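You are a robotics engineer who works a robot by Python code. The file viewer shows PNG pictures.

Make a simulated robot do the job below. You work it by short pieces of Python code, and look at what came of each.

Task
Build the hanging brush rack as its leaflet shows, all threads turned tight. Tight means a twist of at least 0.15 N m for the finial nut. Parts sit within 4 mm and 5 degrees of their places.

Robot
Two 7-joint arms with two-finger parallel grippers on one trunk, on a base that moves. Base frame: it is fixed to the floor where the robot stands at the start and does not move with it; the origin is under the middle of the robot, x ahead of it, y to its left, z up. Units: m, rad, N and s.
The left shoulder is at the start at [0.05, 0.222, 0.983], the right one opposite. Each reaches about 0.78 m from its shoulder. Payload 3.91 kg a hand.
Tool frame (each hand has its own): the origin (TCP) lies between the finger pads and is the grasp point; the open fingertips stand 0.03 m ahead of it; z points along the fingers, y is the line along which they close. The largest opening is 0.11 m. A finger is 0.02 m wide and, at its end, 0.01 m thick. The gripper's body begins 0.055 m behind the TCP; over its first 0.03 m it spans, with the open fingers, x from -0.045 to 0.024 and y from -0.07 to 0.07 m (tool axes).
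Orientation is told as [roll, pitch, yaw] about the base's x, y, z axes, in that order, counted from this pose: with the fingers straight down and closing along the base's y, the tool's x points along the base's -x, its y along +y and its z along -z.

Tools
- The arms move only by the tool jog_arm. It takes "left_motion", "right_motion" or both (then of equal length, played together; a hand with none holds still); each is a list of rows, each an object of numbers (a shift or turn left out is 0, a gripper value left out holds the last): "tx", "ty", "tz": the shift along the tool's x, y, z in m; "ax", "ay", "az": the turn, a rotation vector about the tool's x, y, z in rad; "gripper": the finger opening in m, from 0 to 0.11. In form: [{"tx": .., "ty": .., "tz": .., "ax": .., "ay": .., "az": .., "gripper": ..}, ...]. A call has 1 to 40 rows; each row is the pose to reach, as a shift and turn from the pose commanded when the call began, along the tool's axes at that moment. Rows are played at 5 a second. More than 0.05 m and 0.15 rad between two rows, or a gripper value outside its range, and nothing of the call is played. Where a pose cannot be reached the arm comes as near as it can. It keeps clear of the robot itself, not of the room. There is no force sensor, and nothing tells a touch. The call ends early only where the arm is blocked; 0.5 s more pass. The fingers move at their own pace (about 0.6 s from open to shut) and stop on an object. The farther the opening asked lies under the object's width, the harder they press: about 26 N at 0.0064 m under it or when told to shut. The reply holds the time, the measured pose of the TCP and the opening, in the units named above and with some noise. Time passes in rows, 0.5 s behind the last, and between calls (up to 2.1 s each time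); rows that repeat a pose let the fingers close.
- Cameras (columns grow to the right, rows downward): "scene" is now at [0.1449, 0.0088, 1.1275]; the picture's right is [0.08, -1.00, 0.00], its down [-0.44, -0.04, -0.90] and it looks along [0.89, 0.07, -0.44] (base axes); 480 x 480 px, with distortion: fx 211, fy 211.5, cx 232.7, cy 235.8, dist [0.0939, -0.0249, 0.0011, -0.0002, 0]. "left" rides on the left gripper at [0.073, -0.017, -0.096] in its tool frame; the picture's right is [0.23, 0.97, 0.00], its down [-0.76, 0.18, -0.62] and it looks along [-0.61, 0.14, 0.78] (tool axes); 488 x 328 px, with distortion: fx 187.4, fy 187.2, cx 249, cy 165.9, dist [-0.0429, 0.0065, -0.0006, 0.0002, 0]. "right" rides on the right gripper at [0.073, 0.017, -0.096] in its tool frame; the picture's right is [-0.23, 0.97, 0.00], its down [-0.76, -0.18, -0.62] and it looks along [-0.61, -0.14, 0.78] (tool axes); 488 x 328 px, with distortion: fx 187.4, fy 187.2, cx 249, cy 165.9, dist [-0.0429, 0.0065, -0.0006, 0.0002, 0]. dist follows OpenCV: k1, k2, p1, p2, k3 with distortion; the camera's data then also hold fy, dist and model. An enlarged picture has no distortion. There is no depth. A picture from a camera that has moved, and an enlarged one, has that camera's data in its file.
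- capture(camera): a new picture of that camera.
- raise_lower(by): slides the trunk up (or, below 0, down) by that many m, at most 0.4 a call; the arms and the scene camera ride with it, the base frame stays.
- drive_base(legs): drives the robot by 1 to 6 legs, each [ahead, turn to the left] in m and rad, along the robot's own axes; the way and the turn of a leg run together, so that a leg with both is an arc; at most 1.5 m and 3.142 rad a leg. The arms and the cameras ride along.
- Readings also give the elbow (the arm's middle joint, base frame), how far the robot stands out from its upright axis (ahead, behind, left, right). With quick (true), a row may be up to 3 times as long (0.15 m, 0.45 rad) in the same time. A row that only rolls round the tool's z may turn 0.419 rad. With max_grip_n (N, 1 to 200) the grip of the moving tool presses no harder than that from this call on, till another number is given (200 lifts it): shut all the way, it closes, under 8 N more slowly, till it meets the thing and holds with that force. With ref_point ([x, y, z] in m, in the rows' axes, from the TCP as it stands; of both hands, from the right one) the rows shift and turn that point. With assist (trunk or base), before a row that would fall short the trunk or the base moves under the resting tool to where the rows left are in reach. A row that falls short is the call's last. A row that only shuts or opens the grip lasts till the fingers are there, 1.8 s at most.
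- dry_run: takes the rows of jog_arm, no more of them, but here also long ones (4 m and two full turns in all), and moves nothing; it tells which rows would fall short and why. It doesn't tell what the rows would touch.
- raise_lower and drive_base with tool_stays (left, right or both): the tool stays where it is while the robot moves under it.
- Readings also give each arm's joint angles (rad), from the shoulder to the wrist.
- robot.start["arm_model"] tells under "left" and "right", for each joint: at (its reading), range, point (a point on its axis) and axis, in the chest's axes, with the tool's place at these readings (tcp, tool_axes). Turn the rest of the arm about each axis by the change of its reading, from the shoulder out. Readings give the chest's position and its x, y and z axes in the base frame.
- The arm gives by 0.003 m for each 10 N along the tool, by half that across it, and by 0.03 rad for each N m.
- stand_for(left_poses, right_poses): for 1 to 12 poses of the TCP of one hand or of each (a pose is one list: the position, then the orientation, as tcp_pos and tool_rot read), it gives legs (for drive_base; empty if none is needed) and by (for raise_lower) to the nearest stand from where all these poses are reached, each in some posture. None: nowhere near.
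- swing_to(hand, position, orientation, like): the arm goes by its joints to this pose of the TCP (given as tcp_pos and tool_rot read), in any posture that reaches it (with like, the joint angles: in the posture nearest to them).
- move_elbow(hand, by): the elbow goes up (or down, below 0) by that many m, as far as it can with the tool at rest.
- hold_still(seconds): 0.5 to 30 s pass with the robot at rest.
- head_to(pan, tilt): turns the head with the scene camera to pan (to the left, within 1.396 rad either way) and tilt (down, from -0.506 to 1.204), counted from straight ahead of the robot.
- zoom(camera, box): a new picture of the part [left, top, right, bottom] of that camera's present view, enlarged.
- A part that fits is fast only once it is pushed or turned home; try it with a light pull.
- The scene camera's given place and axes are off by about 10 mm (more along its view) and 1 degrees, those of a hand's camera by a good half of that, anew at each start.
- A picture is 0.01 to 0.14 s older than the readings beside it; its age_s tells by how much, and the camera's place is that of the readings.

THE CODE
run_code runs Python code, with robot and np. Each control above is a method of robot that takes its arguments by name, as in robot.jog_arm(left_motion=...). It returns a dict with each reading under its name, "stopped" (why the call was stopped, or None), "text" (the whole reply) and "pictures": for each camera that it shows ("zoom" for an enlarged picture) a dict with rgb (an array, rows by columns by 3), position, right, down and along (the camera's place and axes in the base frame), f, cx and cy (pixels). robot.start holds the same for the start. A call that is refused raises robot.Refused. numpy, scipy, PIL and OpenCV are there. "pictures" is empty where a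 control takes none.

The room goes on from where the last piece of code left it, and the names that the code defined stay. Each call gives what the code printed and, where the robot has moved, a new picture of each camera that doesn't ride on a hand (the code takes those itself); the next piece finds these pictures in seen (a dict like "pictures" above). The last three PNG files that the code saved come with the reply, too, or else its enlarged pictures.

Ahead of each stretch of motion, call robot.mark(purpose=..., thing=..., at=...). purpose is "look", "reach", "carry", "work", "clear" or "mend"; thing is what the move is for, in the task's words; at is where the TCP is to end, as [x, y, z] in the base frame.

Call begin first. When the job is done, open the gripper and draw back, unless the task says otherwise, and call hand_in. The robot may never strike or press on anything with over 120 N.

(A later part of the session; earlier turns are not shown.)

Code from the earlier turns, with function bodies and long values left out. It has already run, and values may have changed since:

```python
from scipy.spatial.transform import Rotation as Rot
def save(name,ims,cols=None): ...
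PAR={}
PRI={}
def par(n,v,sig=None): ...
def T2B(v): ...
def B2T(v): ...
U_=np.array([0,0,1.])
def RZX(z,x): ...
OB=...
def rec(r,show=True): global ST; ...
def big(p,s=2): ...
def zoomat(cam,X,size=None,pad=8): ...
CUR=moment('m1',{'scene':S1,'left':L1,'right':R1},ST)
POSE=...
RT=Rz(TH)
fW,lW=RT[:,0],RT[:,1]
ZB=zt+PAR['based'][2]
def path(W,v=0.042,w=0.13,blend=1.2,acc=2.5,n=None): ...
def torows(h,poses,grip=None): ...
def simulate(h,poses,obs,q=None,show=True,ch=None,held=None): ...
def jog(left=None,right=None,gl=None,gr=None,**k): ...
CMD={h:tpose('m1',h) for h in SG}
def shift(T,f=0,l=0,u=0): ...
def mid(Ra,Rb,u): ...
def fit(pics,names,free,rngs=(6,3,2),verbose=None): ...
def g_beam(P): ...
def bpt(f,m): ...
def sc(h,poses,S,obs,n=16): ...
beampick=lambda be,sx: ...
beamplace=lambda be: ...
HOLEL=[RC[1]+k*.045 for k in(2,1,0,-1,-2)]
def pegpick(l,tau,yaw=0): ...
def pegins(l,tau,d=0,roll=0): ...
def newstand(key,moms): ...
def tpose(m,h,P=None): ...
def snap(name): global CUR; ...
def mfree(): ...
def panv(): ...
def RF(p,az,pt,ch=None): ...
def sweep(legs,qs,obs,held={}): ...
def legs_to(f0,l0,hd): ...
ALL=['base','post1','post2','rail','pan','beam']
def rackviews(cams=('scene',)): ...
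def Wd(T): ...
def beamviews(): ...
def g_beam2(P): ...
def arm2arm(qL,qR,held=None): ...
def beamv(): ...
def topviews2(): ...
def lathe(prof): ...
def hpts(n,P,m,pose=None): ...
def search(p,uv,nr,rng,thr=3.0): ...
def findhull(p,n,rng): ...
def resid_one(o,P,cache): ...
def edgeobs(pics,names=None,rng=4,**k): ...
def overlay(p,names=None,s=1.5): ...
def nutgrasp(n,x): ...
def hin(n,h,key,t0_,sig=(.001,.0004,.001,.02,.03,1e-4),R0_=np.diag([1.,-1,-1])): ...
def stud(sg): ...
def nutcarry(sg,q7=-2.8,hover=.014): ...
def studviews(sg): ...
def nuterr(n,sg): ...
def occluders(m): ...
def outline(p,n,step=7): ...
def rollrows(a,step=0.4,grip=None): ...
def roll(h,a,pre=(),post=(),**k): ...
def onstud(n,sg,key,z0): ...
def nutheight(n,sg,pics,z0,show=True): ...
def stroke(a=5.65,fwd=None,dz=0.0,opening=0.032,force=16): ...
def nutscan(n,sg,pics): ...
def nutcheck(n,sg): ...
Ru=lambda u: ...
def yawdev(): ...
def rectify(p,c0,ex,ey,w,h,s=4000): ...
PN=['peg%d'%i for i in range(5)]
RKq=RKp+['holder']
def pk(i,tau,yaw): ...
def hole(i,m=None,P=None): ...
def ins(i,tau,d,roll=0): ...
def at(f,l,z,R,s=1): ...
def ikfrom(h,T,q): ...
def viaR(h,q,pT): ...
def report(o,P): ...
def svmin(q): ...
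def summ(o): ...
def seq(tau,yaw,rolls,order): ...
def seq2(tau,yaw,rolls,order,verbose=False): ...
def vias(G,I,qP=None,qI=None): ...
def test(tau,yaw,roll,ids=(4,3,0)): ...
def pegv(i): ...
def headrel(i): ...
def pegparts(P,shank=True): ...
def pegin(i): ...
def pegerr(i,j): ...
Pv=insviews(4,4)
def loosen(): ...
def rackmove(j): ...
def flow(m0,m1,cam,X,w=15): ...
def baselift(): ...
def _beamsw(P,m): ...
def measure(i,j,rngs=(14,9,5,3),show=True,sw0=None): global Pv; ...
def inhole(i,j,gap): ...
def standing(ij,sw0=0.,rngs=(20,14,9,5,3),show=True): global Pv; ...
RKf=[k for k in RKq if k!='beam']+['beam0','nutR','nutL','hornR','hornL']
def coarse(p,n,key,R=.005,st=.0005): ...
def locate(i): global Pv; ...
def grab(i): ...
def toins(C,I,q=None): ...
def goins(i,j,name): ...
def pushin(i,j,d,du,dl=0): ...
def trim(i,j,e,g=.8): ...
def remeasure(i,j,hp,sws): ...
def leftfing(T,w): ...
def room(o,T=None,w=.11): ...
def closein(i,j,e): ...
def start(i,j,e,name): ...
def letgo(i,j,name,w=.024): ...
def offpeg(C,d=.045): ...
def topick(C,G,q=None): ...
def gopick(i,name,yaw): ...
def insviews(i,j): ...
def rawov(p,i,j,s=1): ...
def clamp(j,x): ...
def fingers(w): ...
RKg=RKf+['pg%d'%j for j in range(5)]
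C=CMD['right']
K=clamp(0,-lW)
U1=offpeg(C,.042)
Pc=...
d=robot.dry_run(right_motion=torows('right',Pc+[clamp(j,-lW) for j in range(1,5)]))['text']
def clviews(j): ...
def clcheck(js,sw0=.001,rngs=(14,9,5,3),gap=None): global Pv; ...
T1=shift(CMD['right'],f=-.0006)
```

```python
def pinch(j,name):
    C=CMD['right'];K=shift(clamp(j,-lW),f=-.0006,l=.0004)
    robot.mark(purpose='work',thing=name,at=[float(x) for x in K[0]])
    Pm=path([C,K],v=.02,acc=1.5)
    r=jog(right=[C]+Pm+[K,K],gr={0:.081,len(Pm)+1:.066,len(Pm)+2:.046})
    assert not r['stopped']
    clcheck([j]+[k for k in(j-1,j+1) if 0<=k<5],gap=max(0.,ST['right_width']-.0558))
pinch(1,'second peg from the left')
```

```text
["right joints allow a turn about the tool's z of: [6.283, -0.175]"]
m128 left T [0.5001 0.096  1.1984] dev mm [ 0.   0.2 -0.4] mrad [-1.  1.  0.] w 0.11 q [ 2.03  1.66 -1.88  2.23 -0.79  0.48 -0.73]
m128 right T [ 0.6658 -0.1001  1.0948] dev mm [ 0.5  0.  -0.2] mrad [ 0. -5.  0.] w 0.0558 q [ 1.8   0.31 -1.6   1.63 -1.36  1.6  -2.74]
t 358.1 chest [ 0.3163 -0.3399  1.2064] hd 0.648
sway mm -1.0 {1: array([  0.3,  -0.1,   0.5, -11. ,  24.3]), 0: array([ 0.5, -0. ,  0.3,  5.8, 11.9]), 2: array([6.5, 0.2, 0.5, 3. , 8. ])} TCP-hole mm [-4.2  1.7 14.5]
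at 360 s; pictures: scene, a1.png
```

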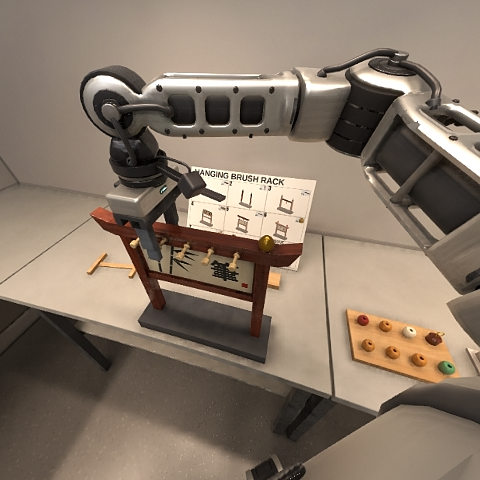

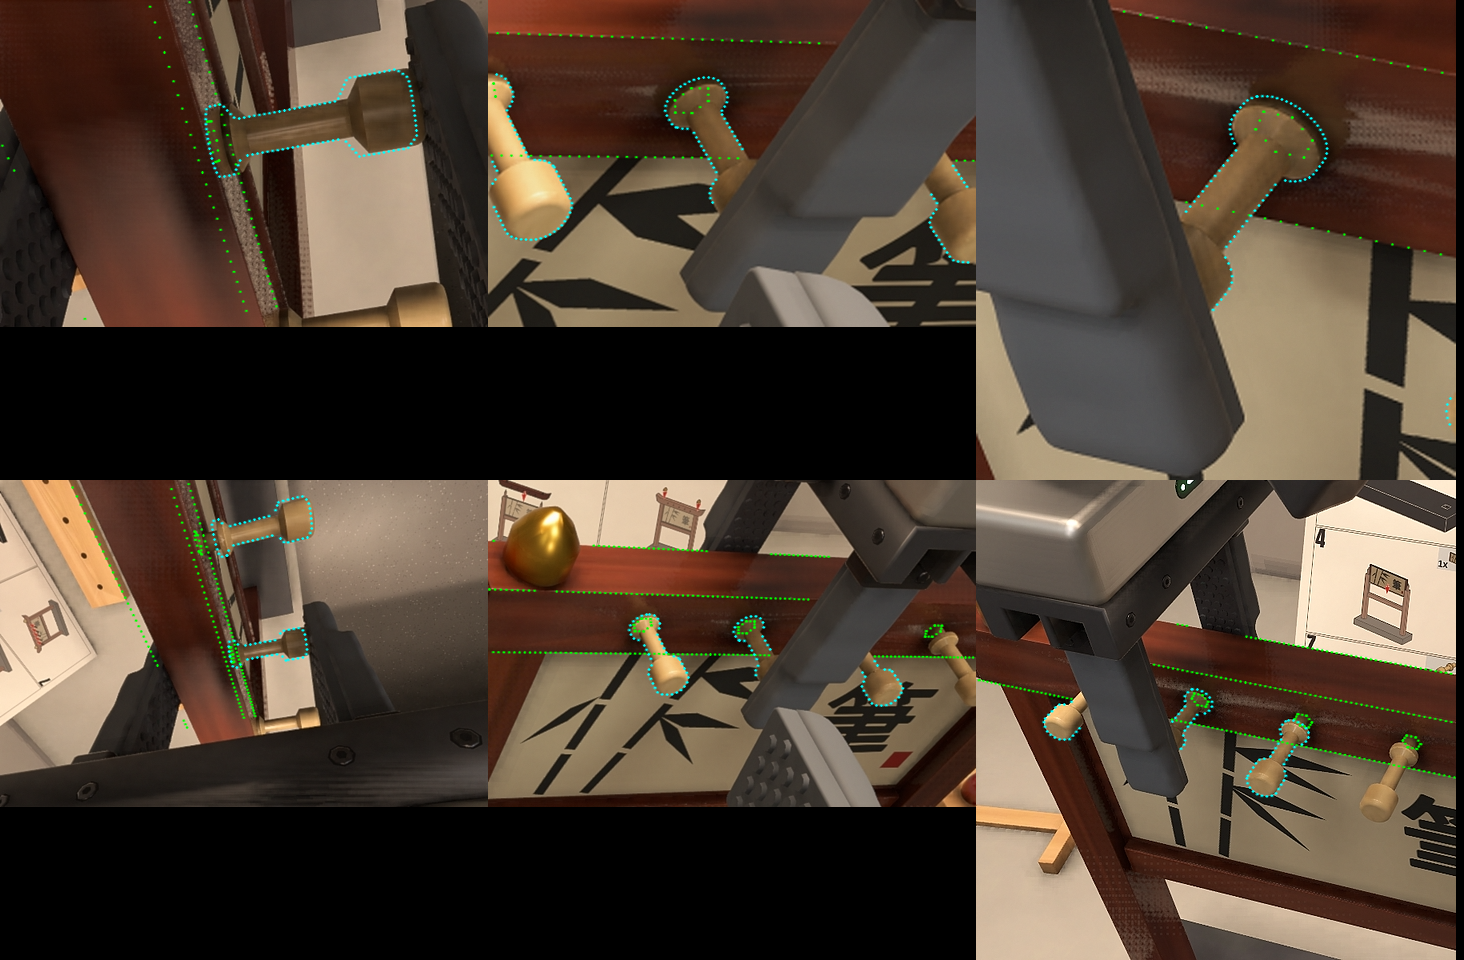

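```python
def pinch(j,name):
    C=CMD['right'];K=(T2B([.6668,HOLEL[j]-.0003,1.0953]),C[1])
    robot.mark(purpose='work',thing=name,at=[float(x) for x in K[0]])
    Pm=path([C,K],v=.02,acc=1.5)
    r=jog(right=[C]+Pm+[K],gr={0:.081,len(Pm):.072,len(Pm)+1:.046})
    assert not r['stopped']
    clcheck([j]+[k for k in(j-1,j+1) if 0<=k<5],sw0=0,gap=max(0.,ST['right_width']-.0558))
C=CMD['right'];print([B2T(T[0]).round(4) for T in path([C,(T2B([.6668,HOLEL[2]-.0003,1.0953]),C[1])],v=.02,acc=1.5)])
pinch(2,'middle peg')
```

```text
[array([ 0.6655, -0.1062,  1.095 ]), array([ 0.6661, -0.1227,  1.0951]), array([ 0.6666, -0.1393,  1.0953]), array([ 0.6668, -0.1453,  1.0953])]
["right joints allow a turn about the tool's z of: [6.283, -0.349]"]
m129 left T [0.4998 0.0962 1.1988] dev mm [-0.2  0.3  0.1] mrad [-0.  1.  1.] w 0.11 q [ 2.02  1.66 -1.88  2.23 -0.79  0.48 -0.73]
m129 right T [ 0.6664 -0.1447  1.0953] dev mm [-0.4  0.6 -0. ] mrad [ 4. -4.  1.] w 0.0558 q [ 1.82  0.45 -1.6   1.82 -1.34  1.59 -2.7 ]
t 366.4 chest [ 0.315  -0.3397  1.2089] hd 0.648
sway mm -1.1 {2: array([ 0.2,  0.2,  0.2, -1.5, 21.6]), 1: array([ 0.4,  0.2,  0.1, -0.1, 19.5]), 3: array([  6.6,   0.1,   0.1, -16.2,   9.4])} TCP-hole mm [-2.3  1.6 16. ]
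at 368 s; pictures: scene, a1.png
```

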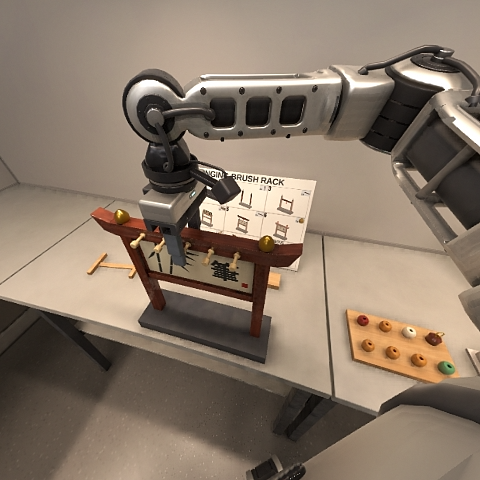

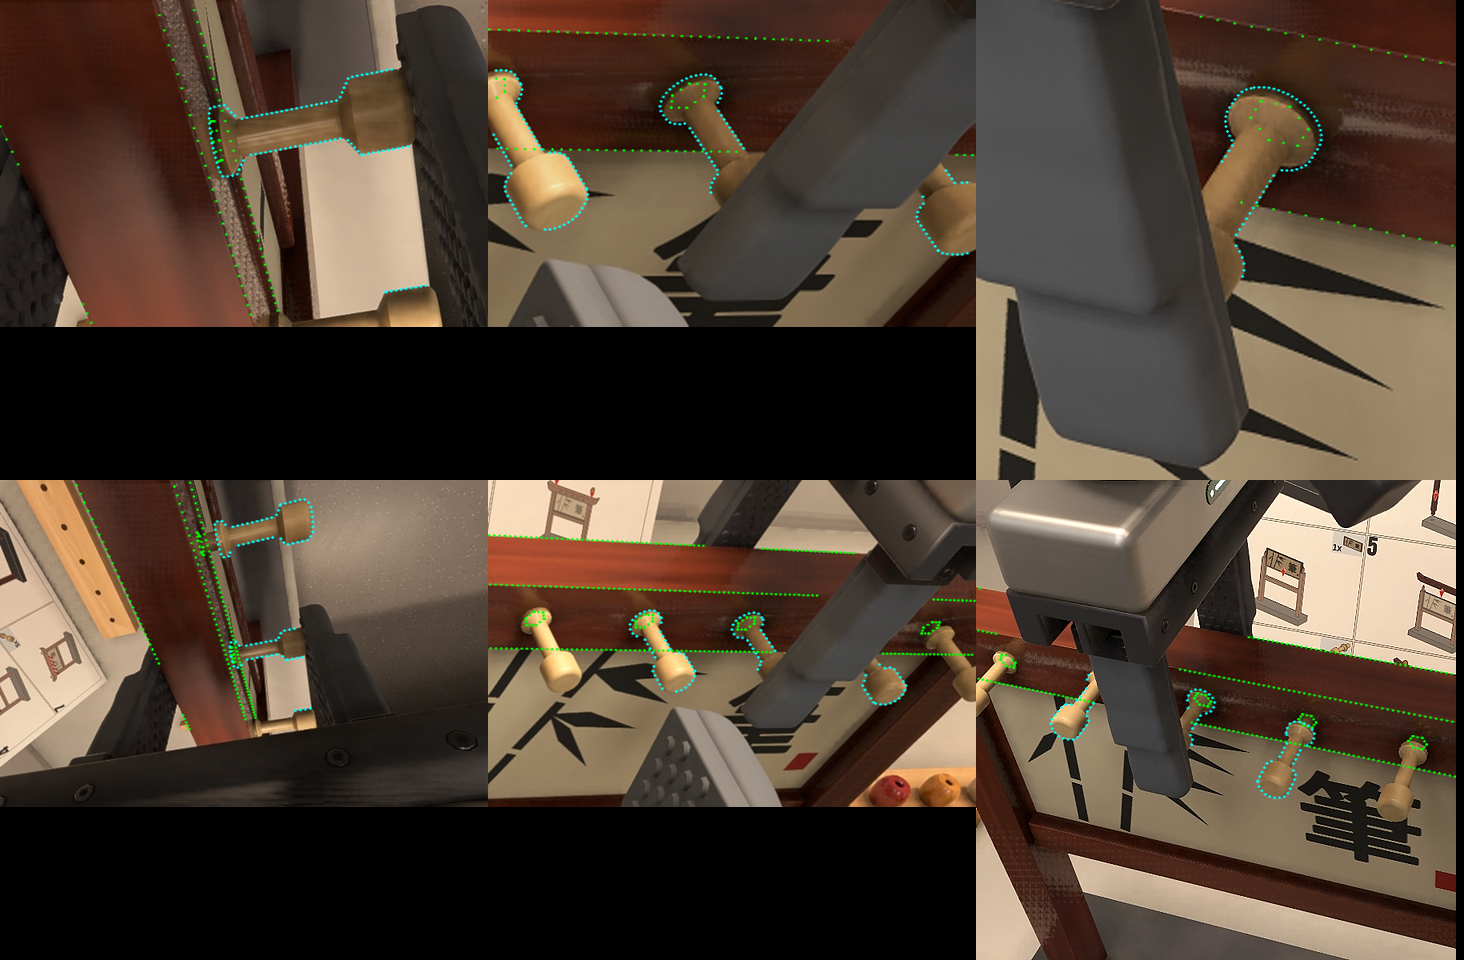

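```python
def pinch(j,name):
    C=CMD['right'];K=(T2B([.6666,HOLEL[j]-.0008,1.0955]),C[1])
    robot.mark(purpose='work',thing=name,at=[float(x) for x in K[0]])
    Pm=path([C,K],v=.02,acc=1.5)
    r=jog(right=[C]+Pm+[K],gr={0:.081,len(Pm)+1:.046})
    assert not r['stopped']
    clcheck([j]+[k for k in(j-1,j+1) if 0<=k<5],sw0=0,gap=max(0.,ST['right_width']-.0558))
pinch(3,'second peg from the right')
assert ST['right_width']<.0565
pinch(4,'rightmost peg')
```

```text
["right joints allow a turn about the tool's z of: [6.109, -0.349]"]
m130 left T [0.4998 0.0961 1.1988] dev mm [-0.2  0.3  0.1] mrad [-0.  1.  1.] w 0.11 q [ 2.02  1.66 -1.88  2.23 -0.79  0.48 -0.73]
m130 right T [ 0.6661 -0.19    1.0965] dev mm [-0.5  0.8  1. ] mrad [ 5. -2.  1.] w 0.0558 q [ 1.82  0.6  -1.59  1.99 -1.33  1.6  -2.67]
t 374.7 chest [ 0.315  -0.3398  1.2089] hd 0.648
sway mm -0.3 {3: array([  0.1,   0.1,   0.1, -15.2,  12.2]), 2: array([0.4, 0. , 0.1, 4. , 8.8]), 4: array([ 5.1, -0.1,  0. , -5.4, -7.2])} TCP-hole mm [-2.3  0.3 16.7]
["right joints allow a turn about the tool's z of: [6.109, -0.349]"]
m131 left T [0.5003 0.0959 1.1989] dev mm [0.2 0.1 0.2] mrad [-1.  0.  0.] w 0.11 q [ 2.03  1.66 -1.87  2.23 -0.8   0.48 -0.72]
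m131 right T [ 0.6679 -0.2358  1.0968] dev mm [1.3 0.1 1.3] mrad [-2.  2.  2.] w 0.0558 q [ 1.86  0.75 -1.59  2.13 -1.3   1.61 -2.67]
t 382.9 chest [ 0.3168 -0.3398  1.2064] hd 0.648
sway mm 1.0 {4: array([-0.1, -0. , -0. , -5.2, -0. ]), 3: array([ 0.1,  0.1, -0.1,  6.9,  8.9])} TCP-hole mm [-2.   0.2 17.2]
at 384 s; pictures: scene, a1.png
```

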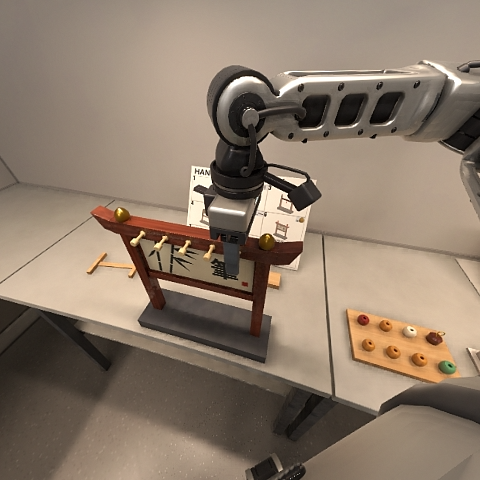

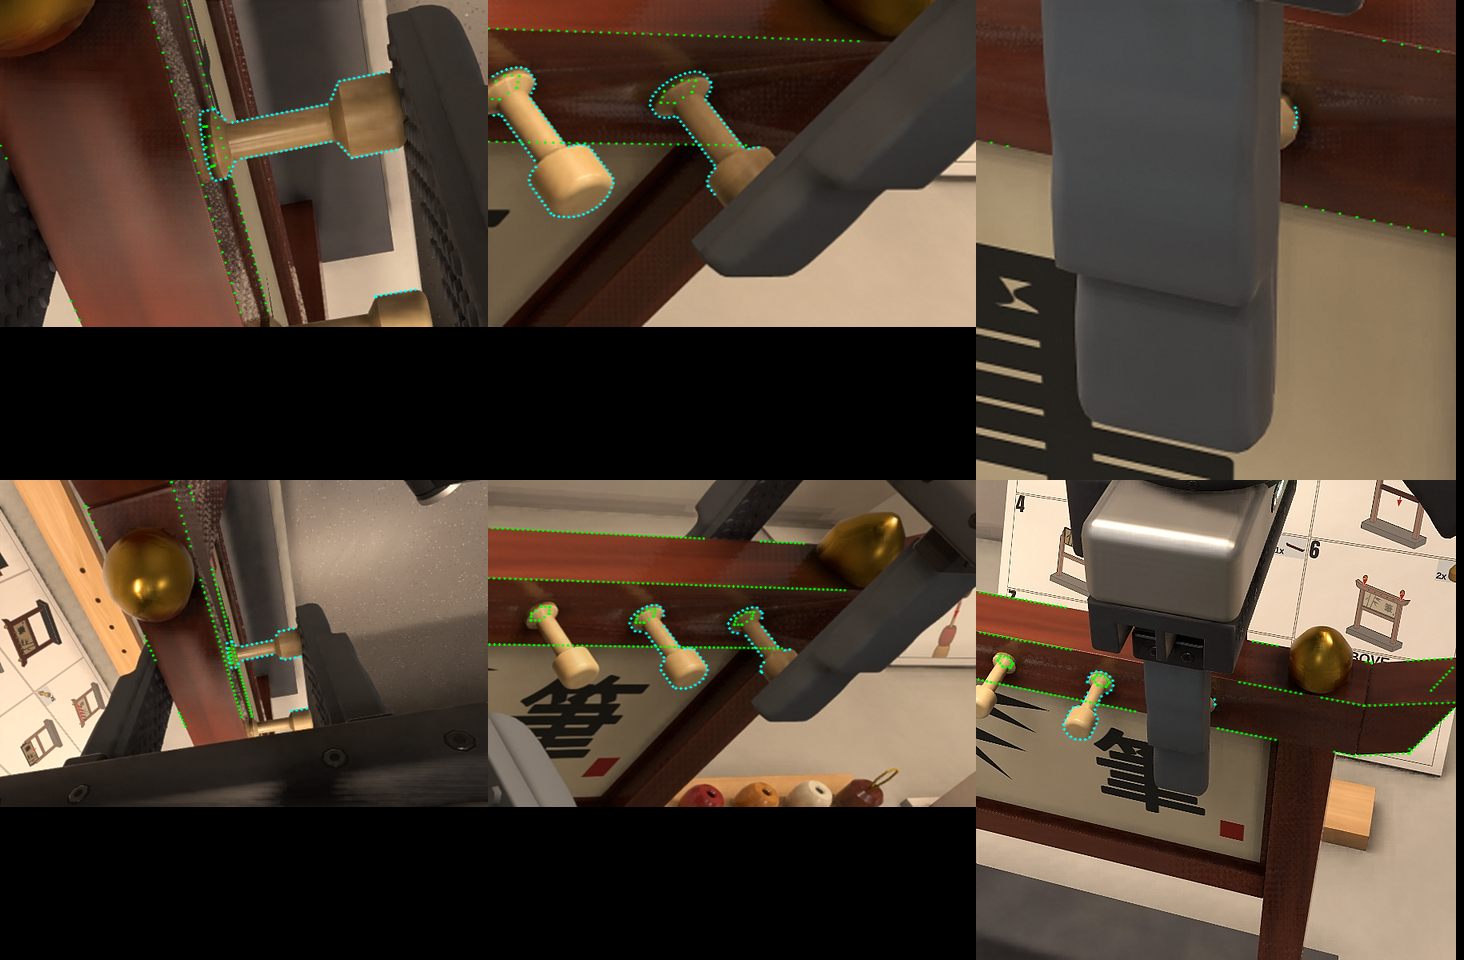

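```python
fR=T2B([.6817,-.28,ZB]);fL=T2B([.6817,-.01,ZB])
A=[zoomat('scene',[fR],30),zoomat('scene',[fL],30),zoomat('left',[fL],24),zoomat('scene',[fR+U_*.15],36),zoomat('scene',[fL+U_*.15],36),zoomat('scene',[stud(1)-U_*.015],44)]
save('a1',[big(p,1) for p in A],3)
print({k:(PAR[k]*1e3).round(1) for k in PAR if k[0]=='s' and k[1].isupper()})
for n in ALL:
    t,R=POSE[n](PAR,CUR);print(n,B2T(t).round(4),np.round(Rot.from_matrix(RT.T@R).as_rotvec(),3))
```

```text
{'sR': array([-0. ,  0.7,  0.1,  0.5,  0.9, -0.6]), 'sL': array([-0. ,  0.1,  0.6,  1.2, -1. ,  2.6]), 'sRail': array([ 0.2, -0.3,  0.2,  1.3,  1.4,  2.2]), 'sPan': array([-0.4,  0.2,  0.7,  0.5,  6.6, -0.2]), 'sBeam': array([ 0.7,  0.1, -0.8,  1.9, -9.5,  0.9])}
base [ 0.6823 -0.145   0.7603] [ 0.     0.    -0.001]
post1 [ 0.6821 -0.2794  0.794 ] [0.001 0.    1.569]
post2 [ 0.6824 -0.0099  0.7946] [ 0.002  0.    -1.569]
rail [ 0.6825 -0.1453  0.9438] [0.001 0.001 0.001]
pan [ 0.6819 -0.1449  1.0092] [ 0.001  0.007 -0.001]
beam [ 0.684  -0.145   1.0631] [ 0.002 -0.006  0.001]
at 387 s; pictures: a1.png
```

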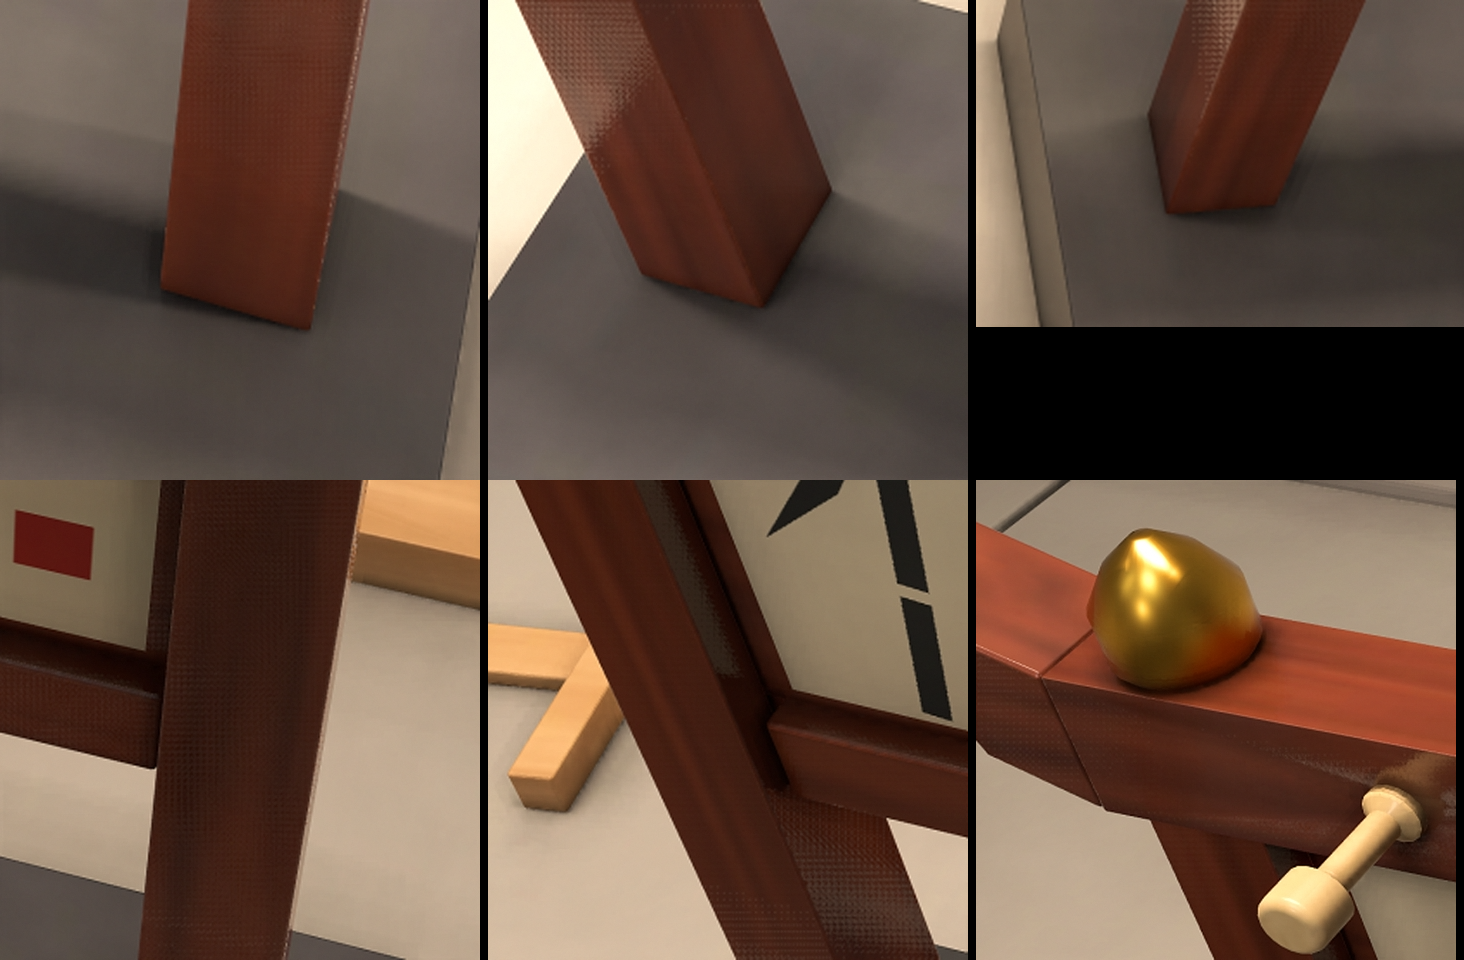

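```python
C=CMD['right'];E_=shift(C,u=.125,l=-.07,f=-.005)
Pe=path([C,(*shift(C,u=.065),.6),E_],v=.04)
o=simulate('right',Pe,RKg,show=False,held=fingers(.081));print(summ(o),[round(float(x[3]),3) for x in o]);d=robot.dry_run(right_motion=torows('right',Pe))['text'];print(d);assert 'every row' in d
robot.mark(purpose='clear',thing='hanging brush rack',at=[float(x) for x in E_[0]])
r=jog(right=[C]+Pe,gr={0:.081})
k='sw'+CUR;par(k,[0,0],[.03,.004])
for c in('right','left','scene'): PRI[CUR+c][1][:3]=.001;PRI[CUR+c][1][3:]=.002
H=[hole(j)[0] for j in range(5)]
Fv=[zoomat('scene',[H[0]+lW*.1+U_*.04,H[4]-lW*.11+U_*.04,fR-lW*.05-fW*.06-U_*.04,fL+lW*.04-fW*.06-U_*.04]),zoomat('scene',[H[0],H[0]-fW*.04,H[2],H[2]-fW*.04]),zoomat('scene',[H[2],H[2]-fW*.04,H[4],H[4]-fW*.04]),
    zoomat('left',[H[0],H[0]-fW*.04,H[2],H[2]-fW*.04]),zoomat('left',[H[2],H[2]-fW*.04,H[4],H[4]-fW*.04]),zoomat('right',[H[1],H[1]-fW*.04,H[4]-lW*.05,H[4]-fW*.04])]
for j in range(5): PAR['ip%d'%j][0]=0;PRI['ip%d'%j][0][0]=0
fit(Fv,['beam']+PN,['ip%d'%j for j in range(5)]+[k],(10,6,4,3),verbose=False)
print('sway',PAR[k][0]*285,{j:(PAR['ip%d'%j]*1e3).round(1) for j in range(5)})
save('a1',[big(p,1) for p in Fv],3)
```

```text
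{'n': 8, 'err': 0, 'cl': (0.007, 'pg4', 0), 'sv': 0.49, 'dq': 0.07, 'jm': 0.14, 'L': 1.3} [0.007, 0.008, 0.016, 0.019, 0.032, 0.053, 0.067, 0.072]
every row is in reach
["right joints allow a turn about the tool's z of: [6.109, -0.349]"]
m132 left T [0.5    0.0967 1.1986] dev mm [-0.1  0.9 -0.2] mrad [-0.  0.  0.] w 0.11 q [ 2.03  1.66 -1.88  2.23 -0.79  0.48 -0.73]
m132 right T [ 0.6615 -0.3054  1.2214] dev mm [-0.1  0.4  0.9] mrad [1. 1. 1.] w 0.0808 q [ 2.1   0.9  -1.38  2.12 -0.95  1.88 -2.71]
t 391.7 chest [ 0.3158 -0.3379  1.2073] hd 0.648
sway 0.6154424476023379 {0: array([ 0.3,  0.2, -0. , -4.2,  6.5]), 1: array([ 0.3,  0.2, -0. , -4.9, 10.1]), 2: array([0.4, 0.1, 0. , 0.1, 6.9]), 3: array([ 0.4,  0. ,  0.1, -2.6,  6. ]), 4: array([ 0.5,  0. ,  0.1, -2.1, -0.2])}
at 392 s; pictures: scene, a1.png
```

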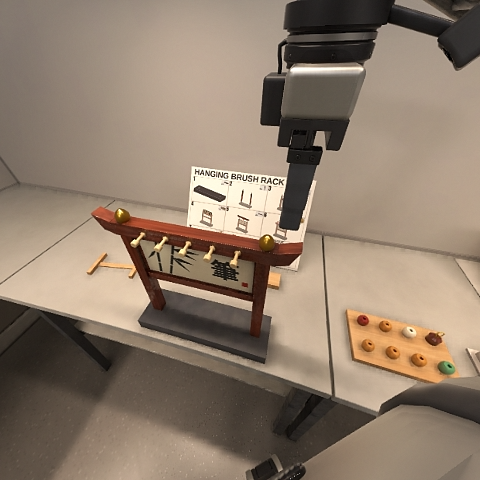

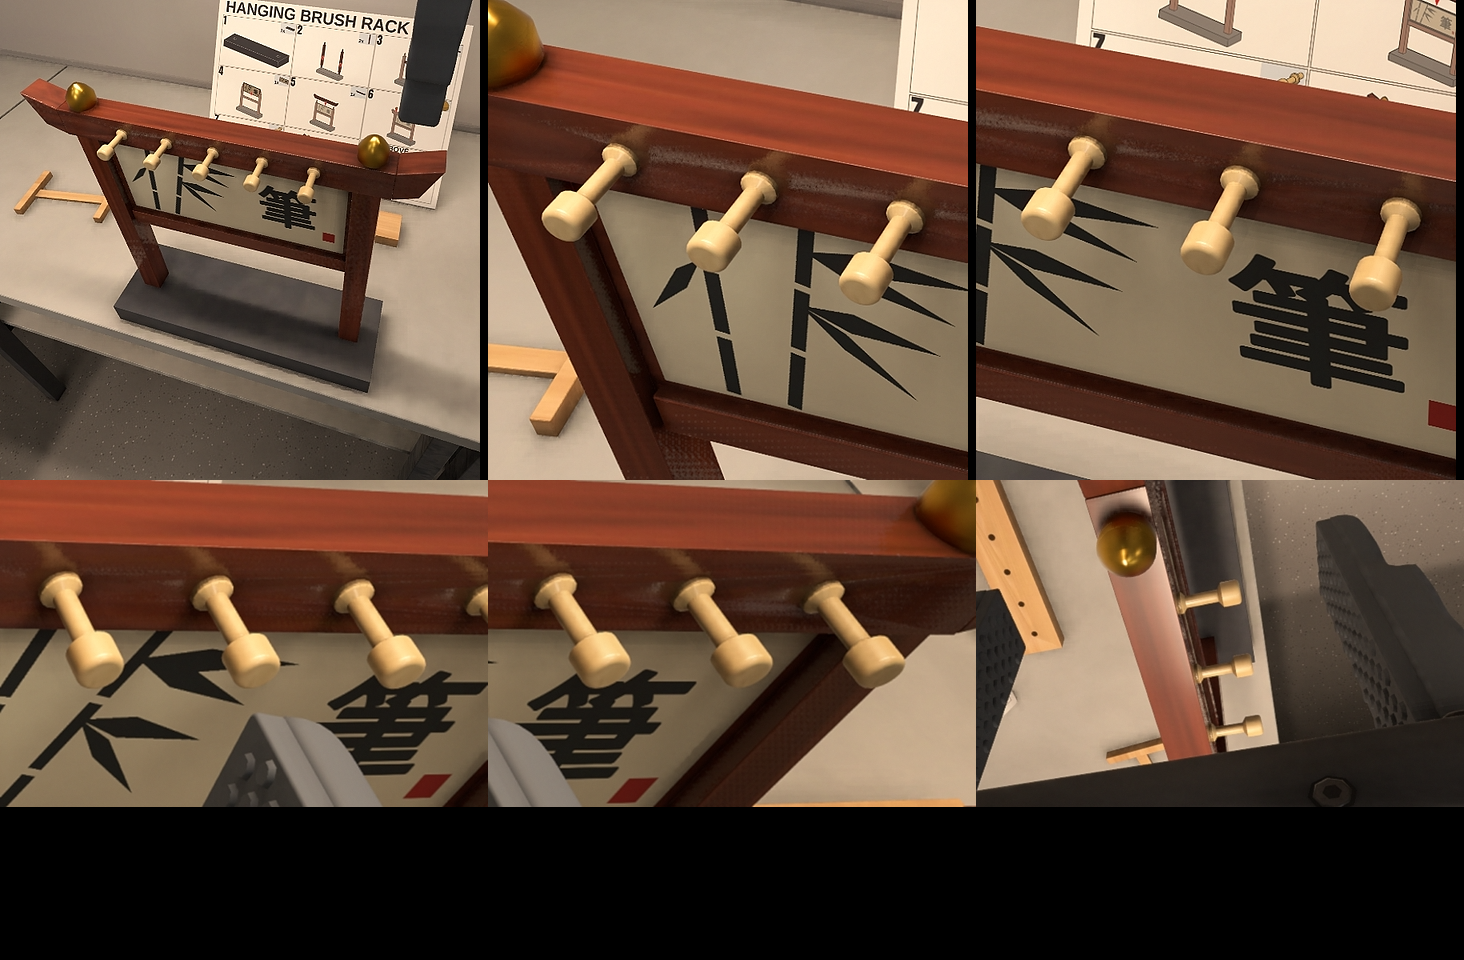

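```python
out=[]
for n,sg in(('nut0',1),('nut1',-1)):
    s_=stud(sg);X=[s_+U_*.028,s_-U_*.008]
    Q=[zoomat('scene',X,36),zoomat('left',X,30),zoomat('scene',[s_,s_-lW*sg*.12-U_*.06]),zoomat('left',[s_,s_-lW*sg*.12-U_*.06])]
    nutscan(n,sg,Q);out+=[big(Q[0],1),big(Q[1],1)]
save('a1',out,2)
```

```text
m132 nut height mm (scene, left) [0.9, 0.8]
m132 nut height mm (scene, left) [0.6, 0.0]
at 392 s; pictures: a1.png
```

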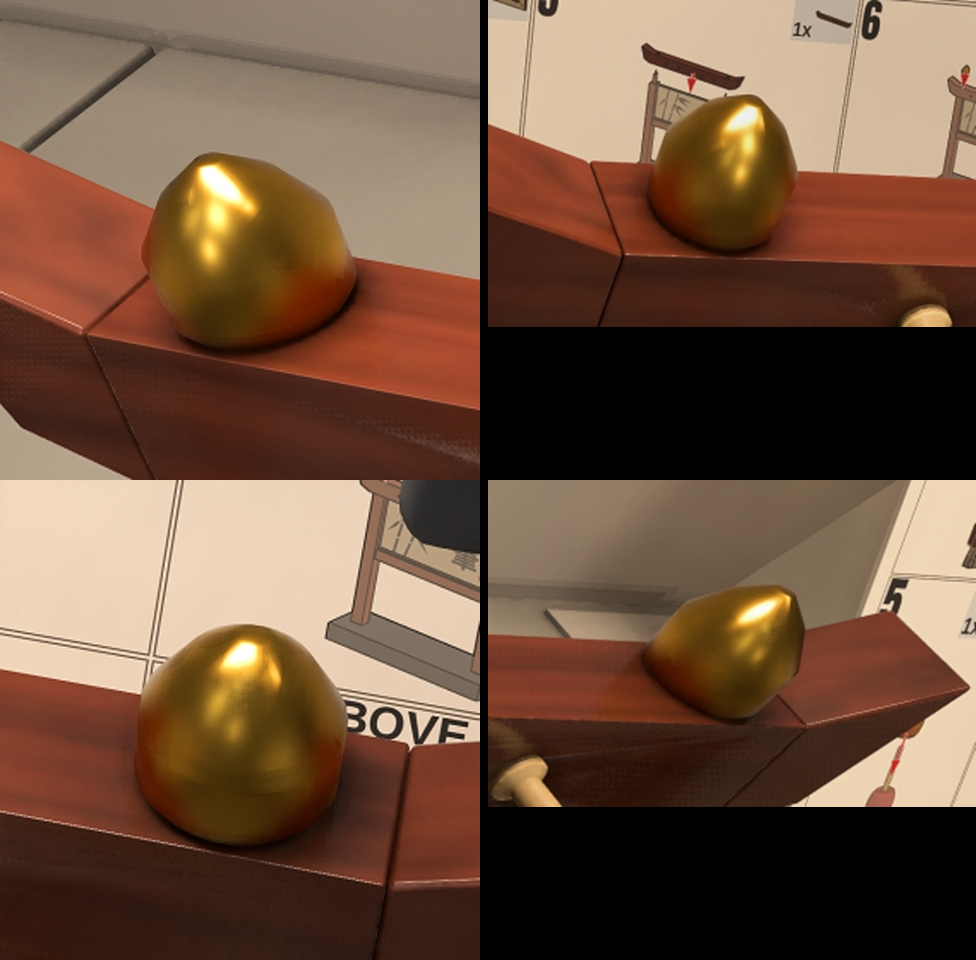

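Request:
hand_in()

```text
Handed in.
```

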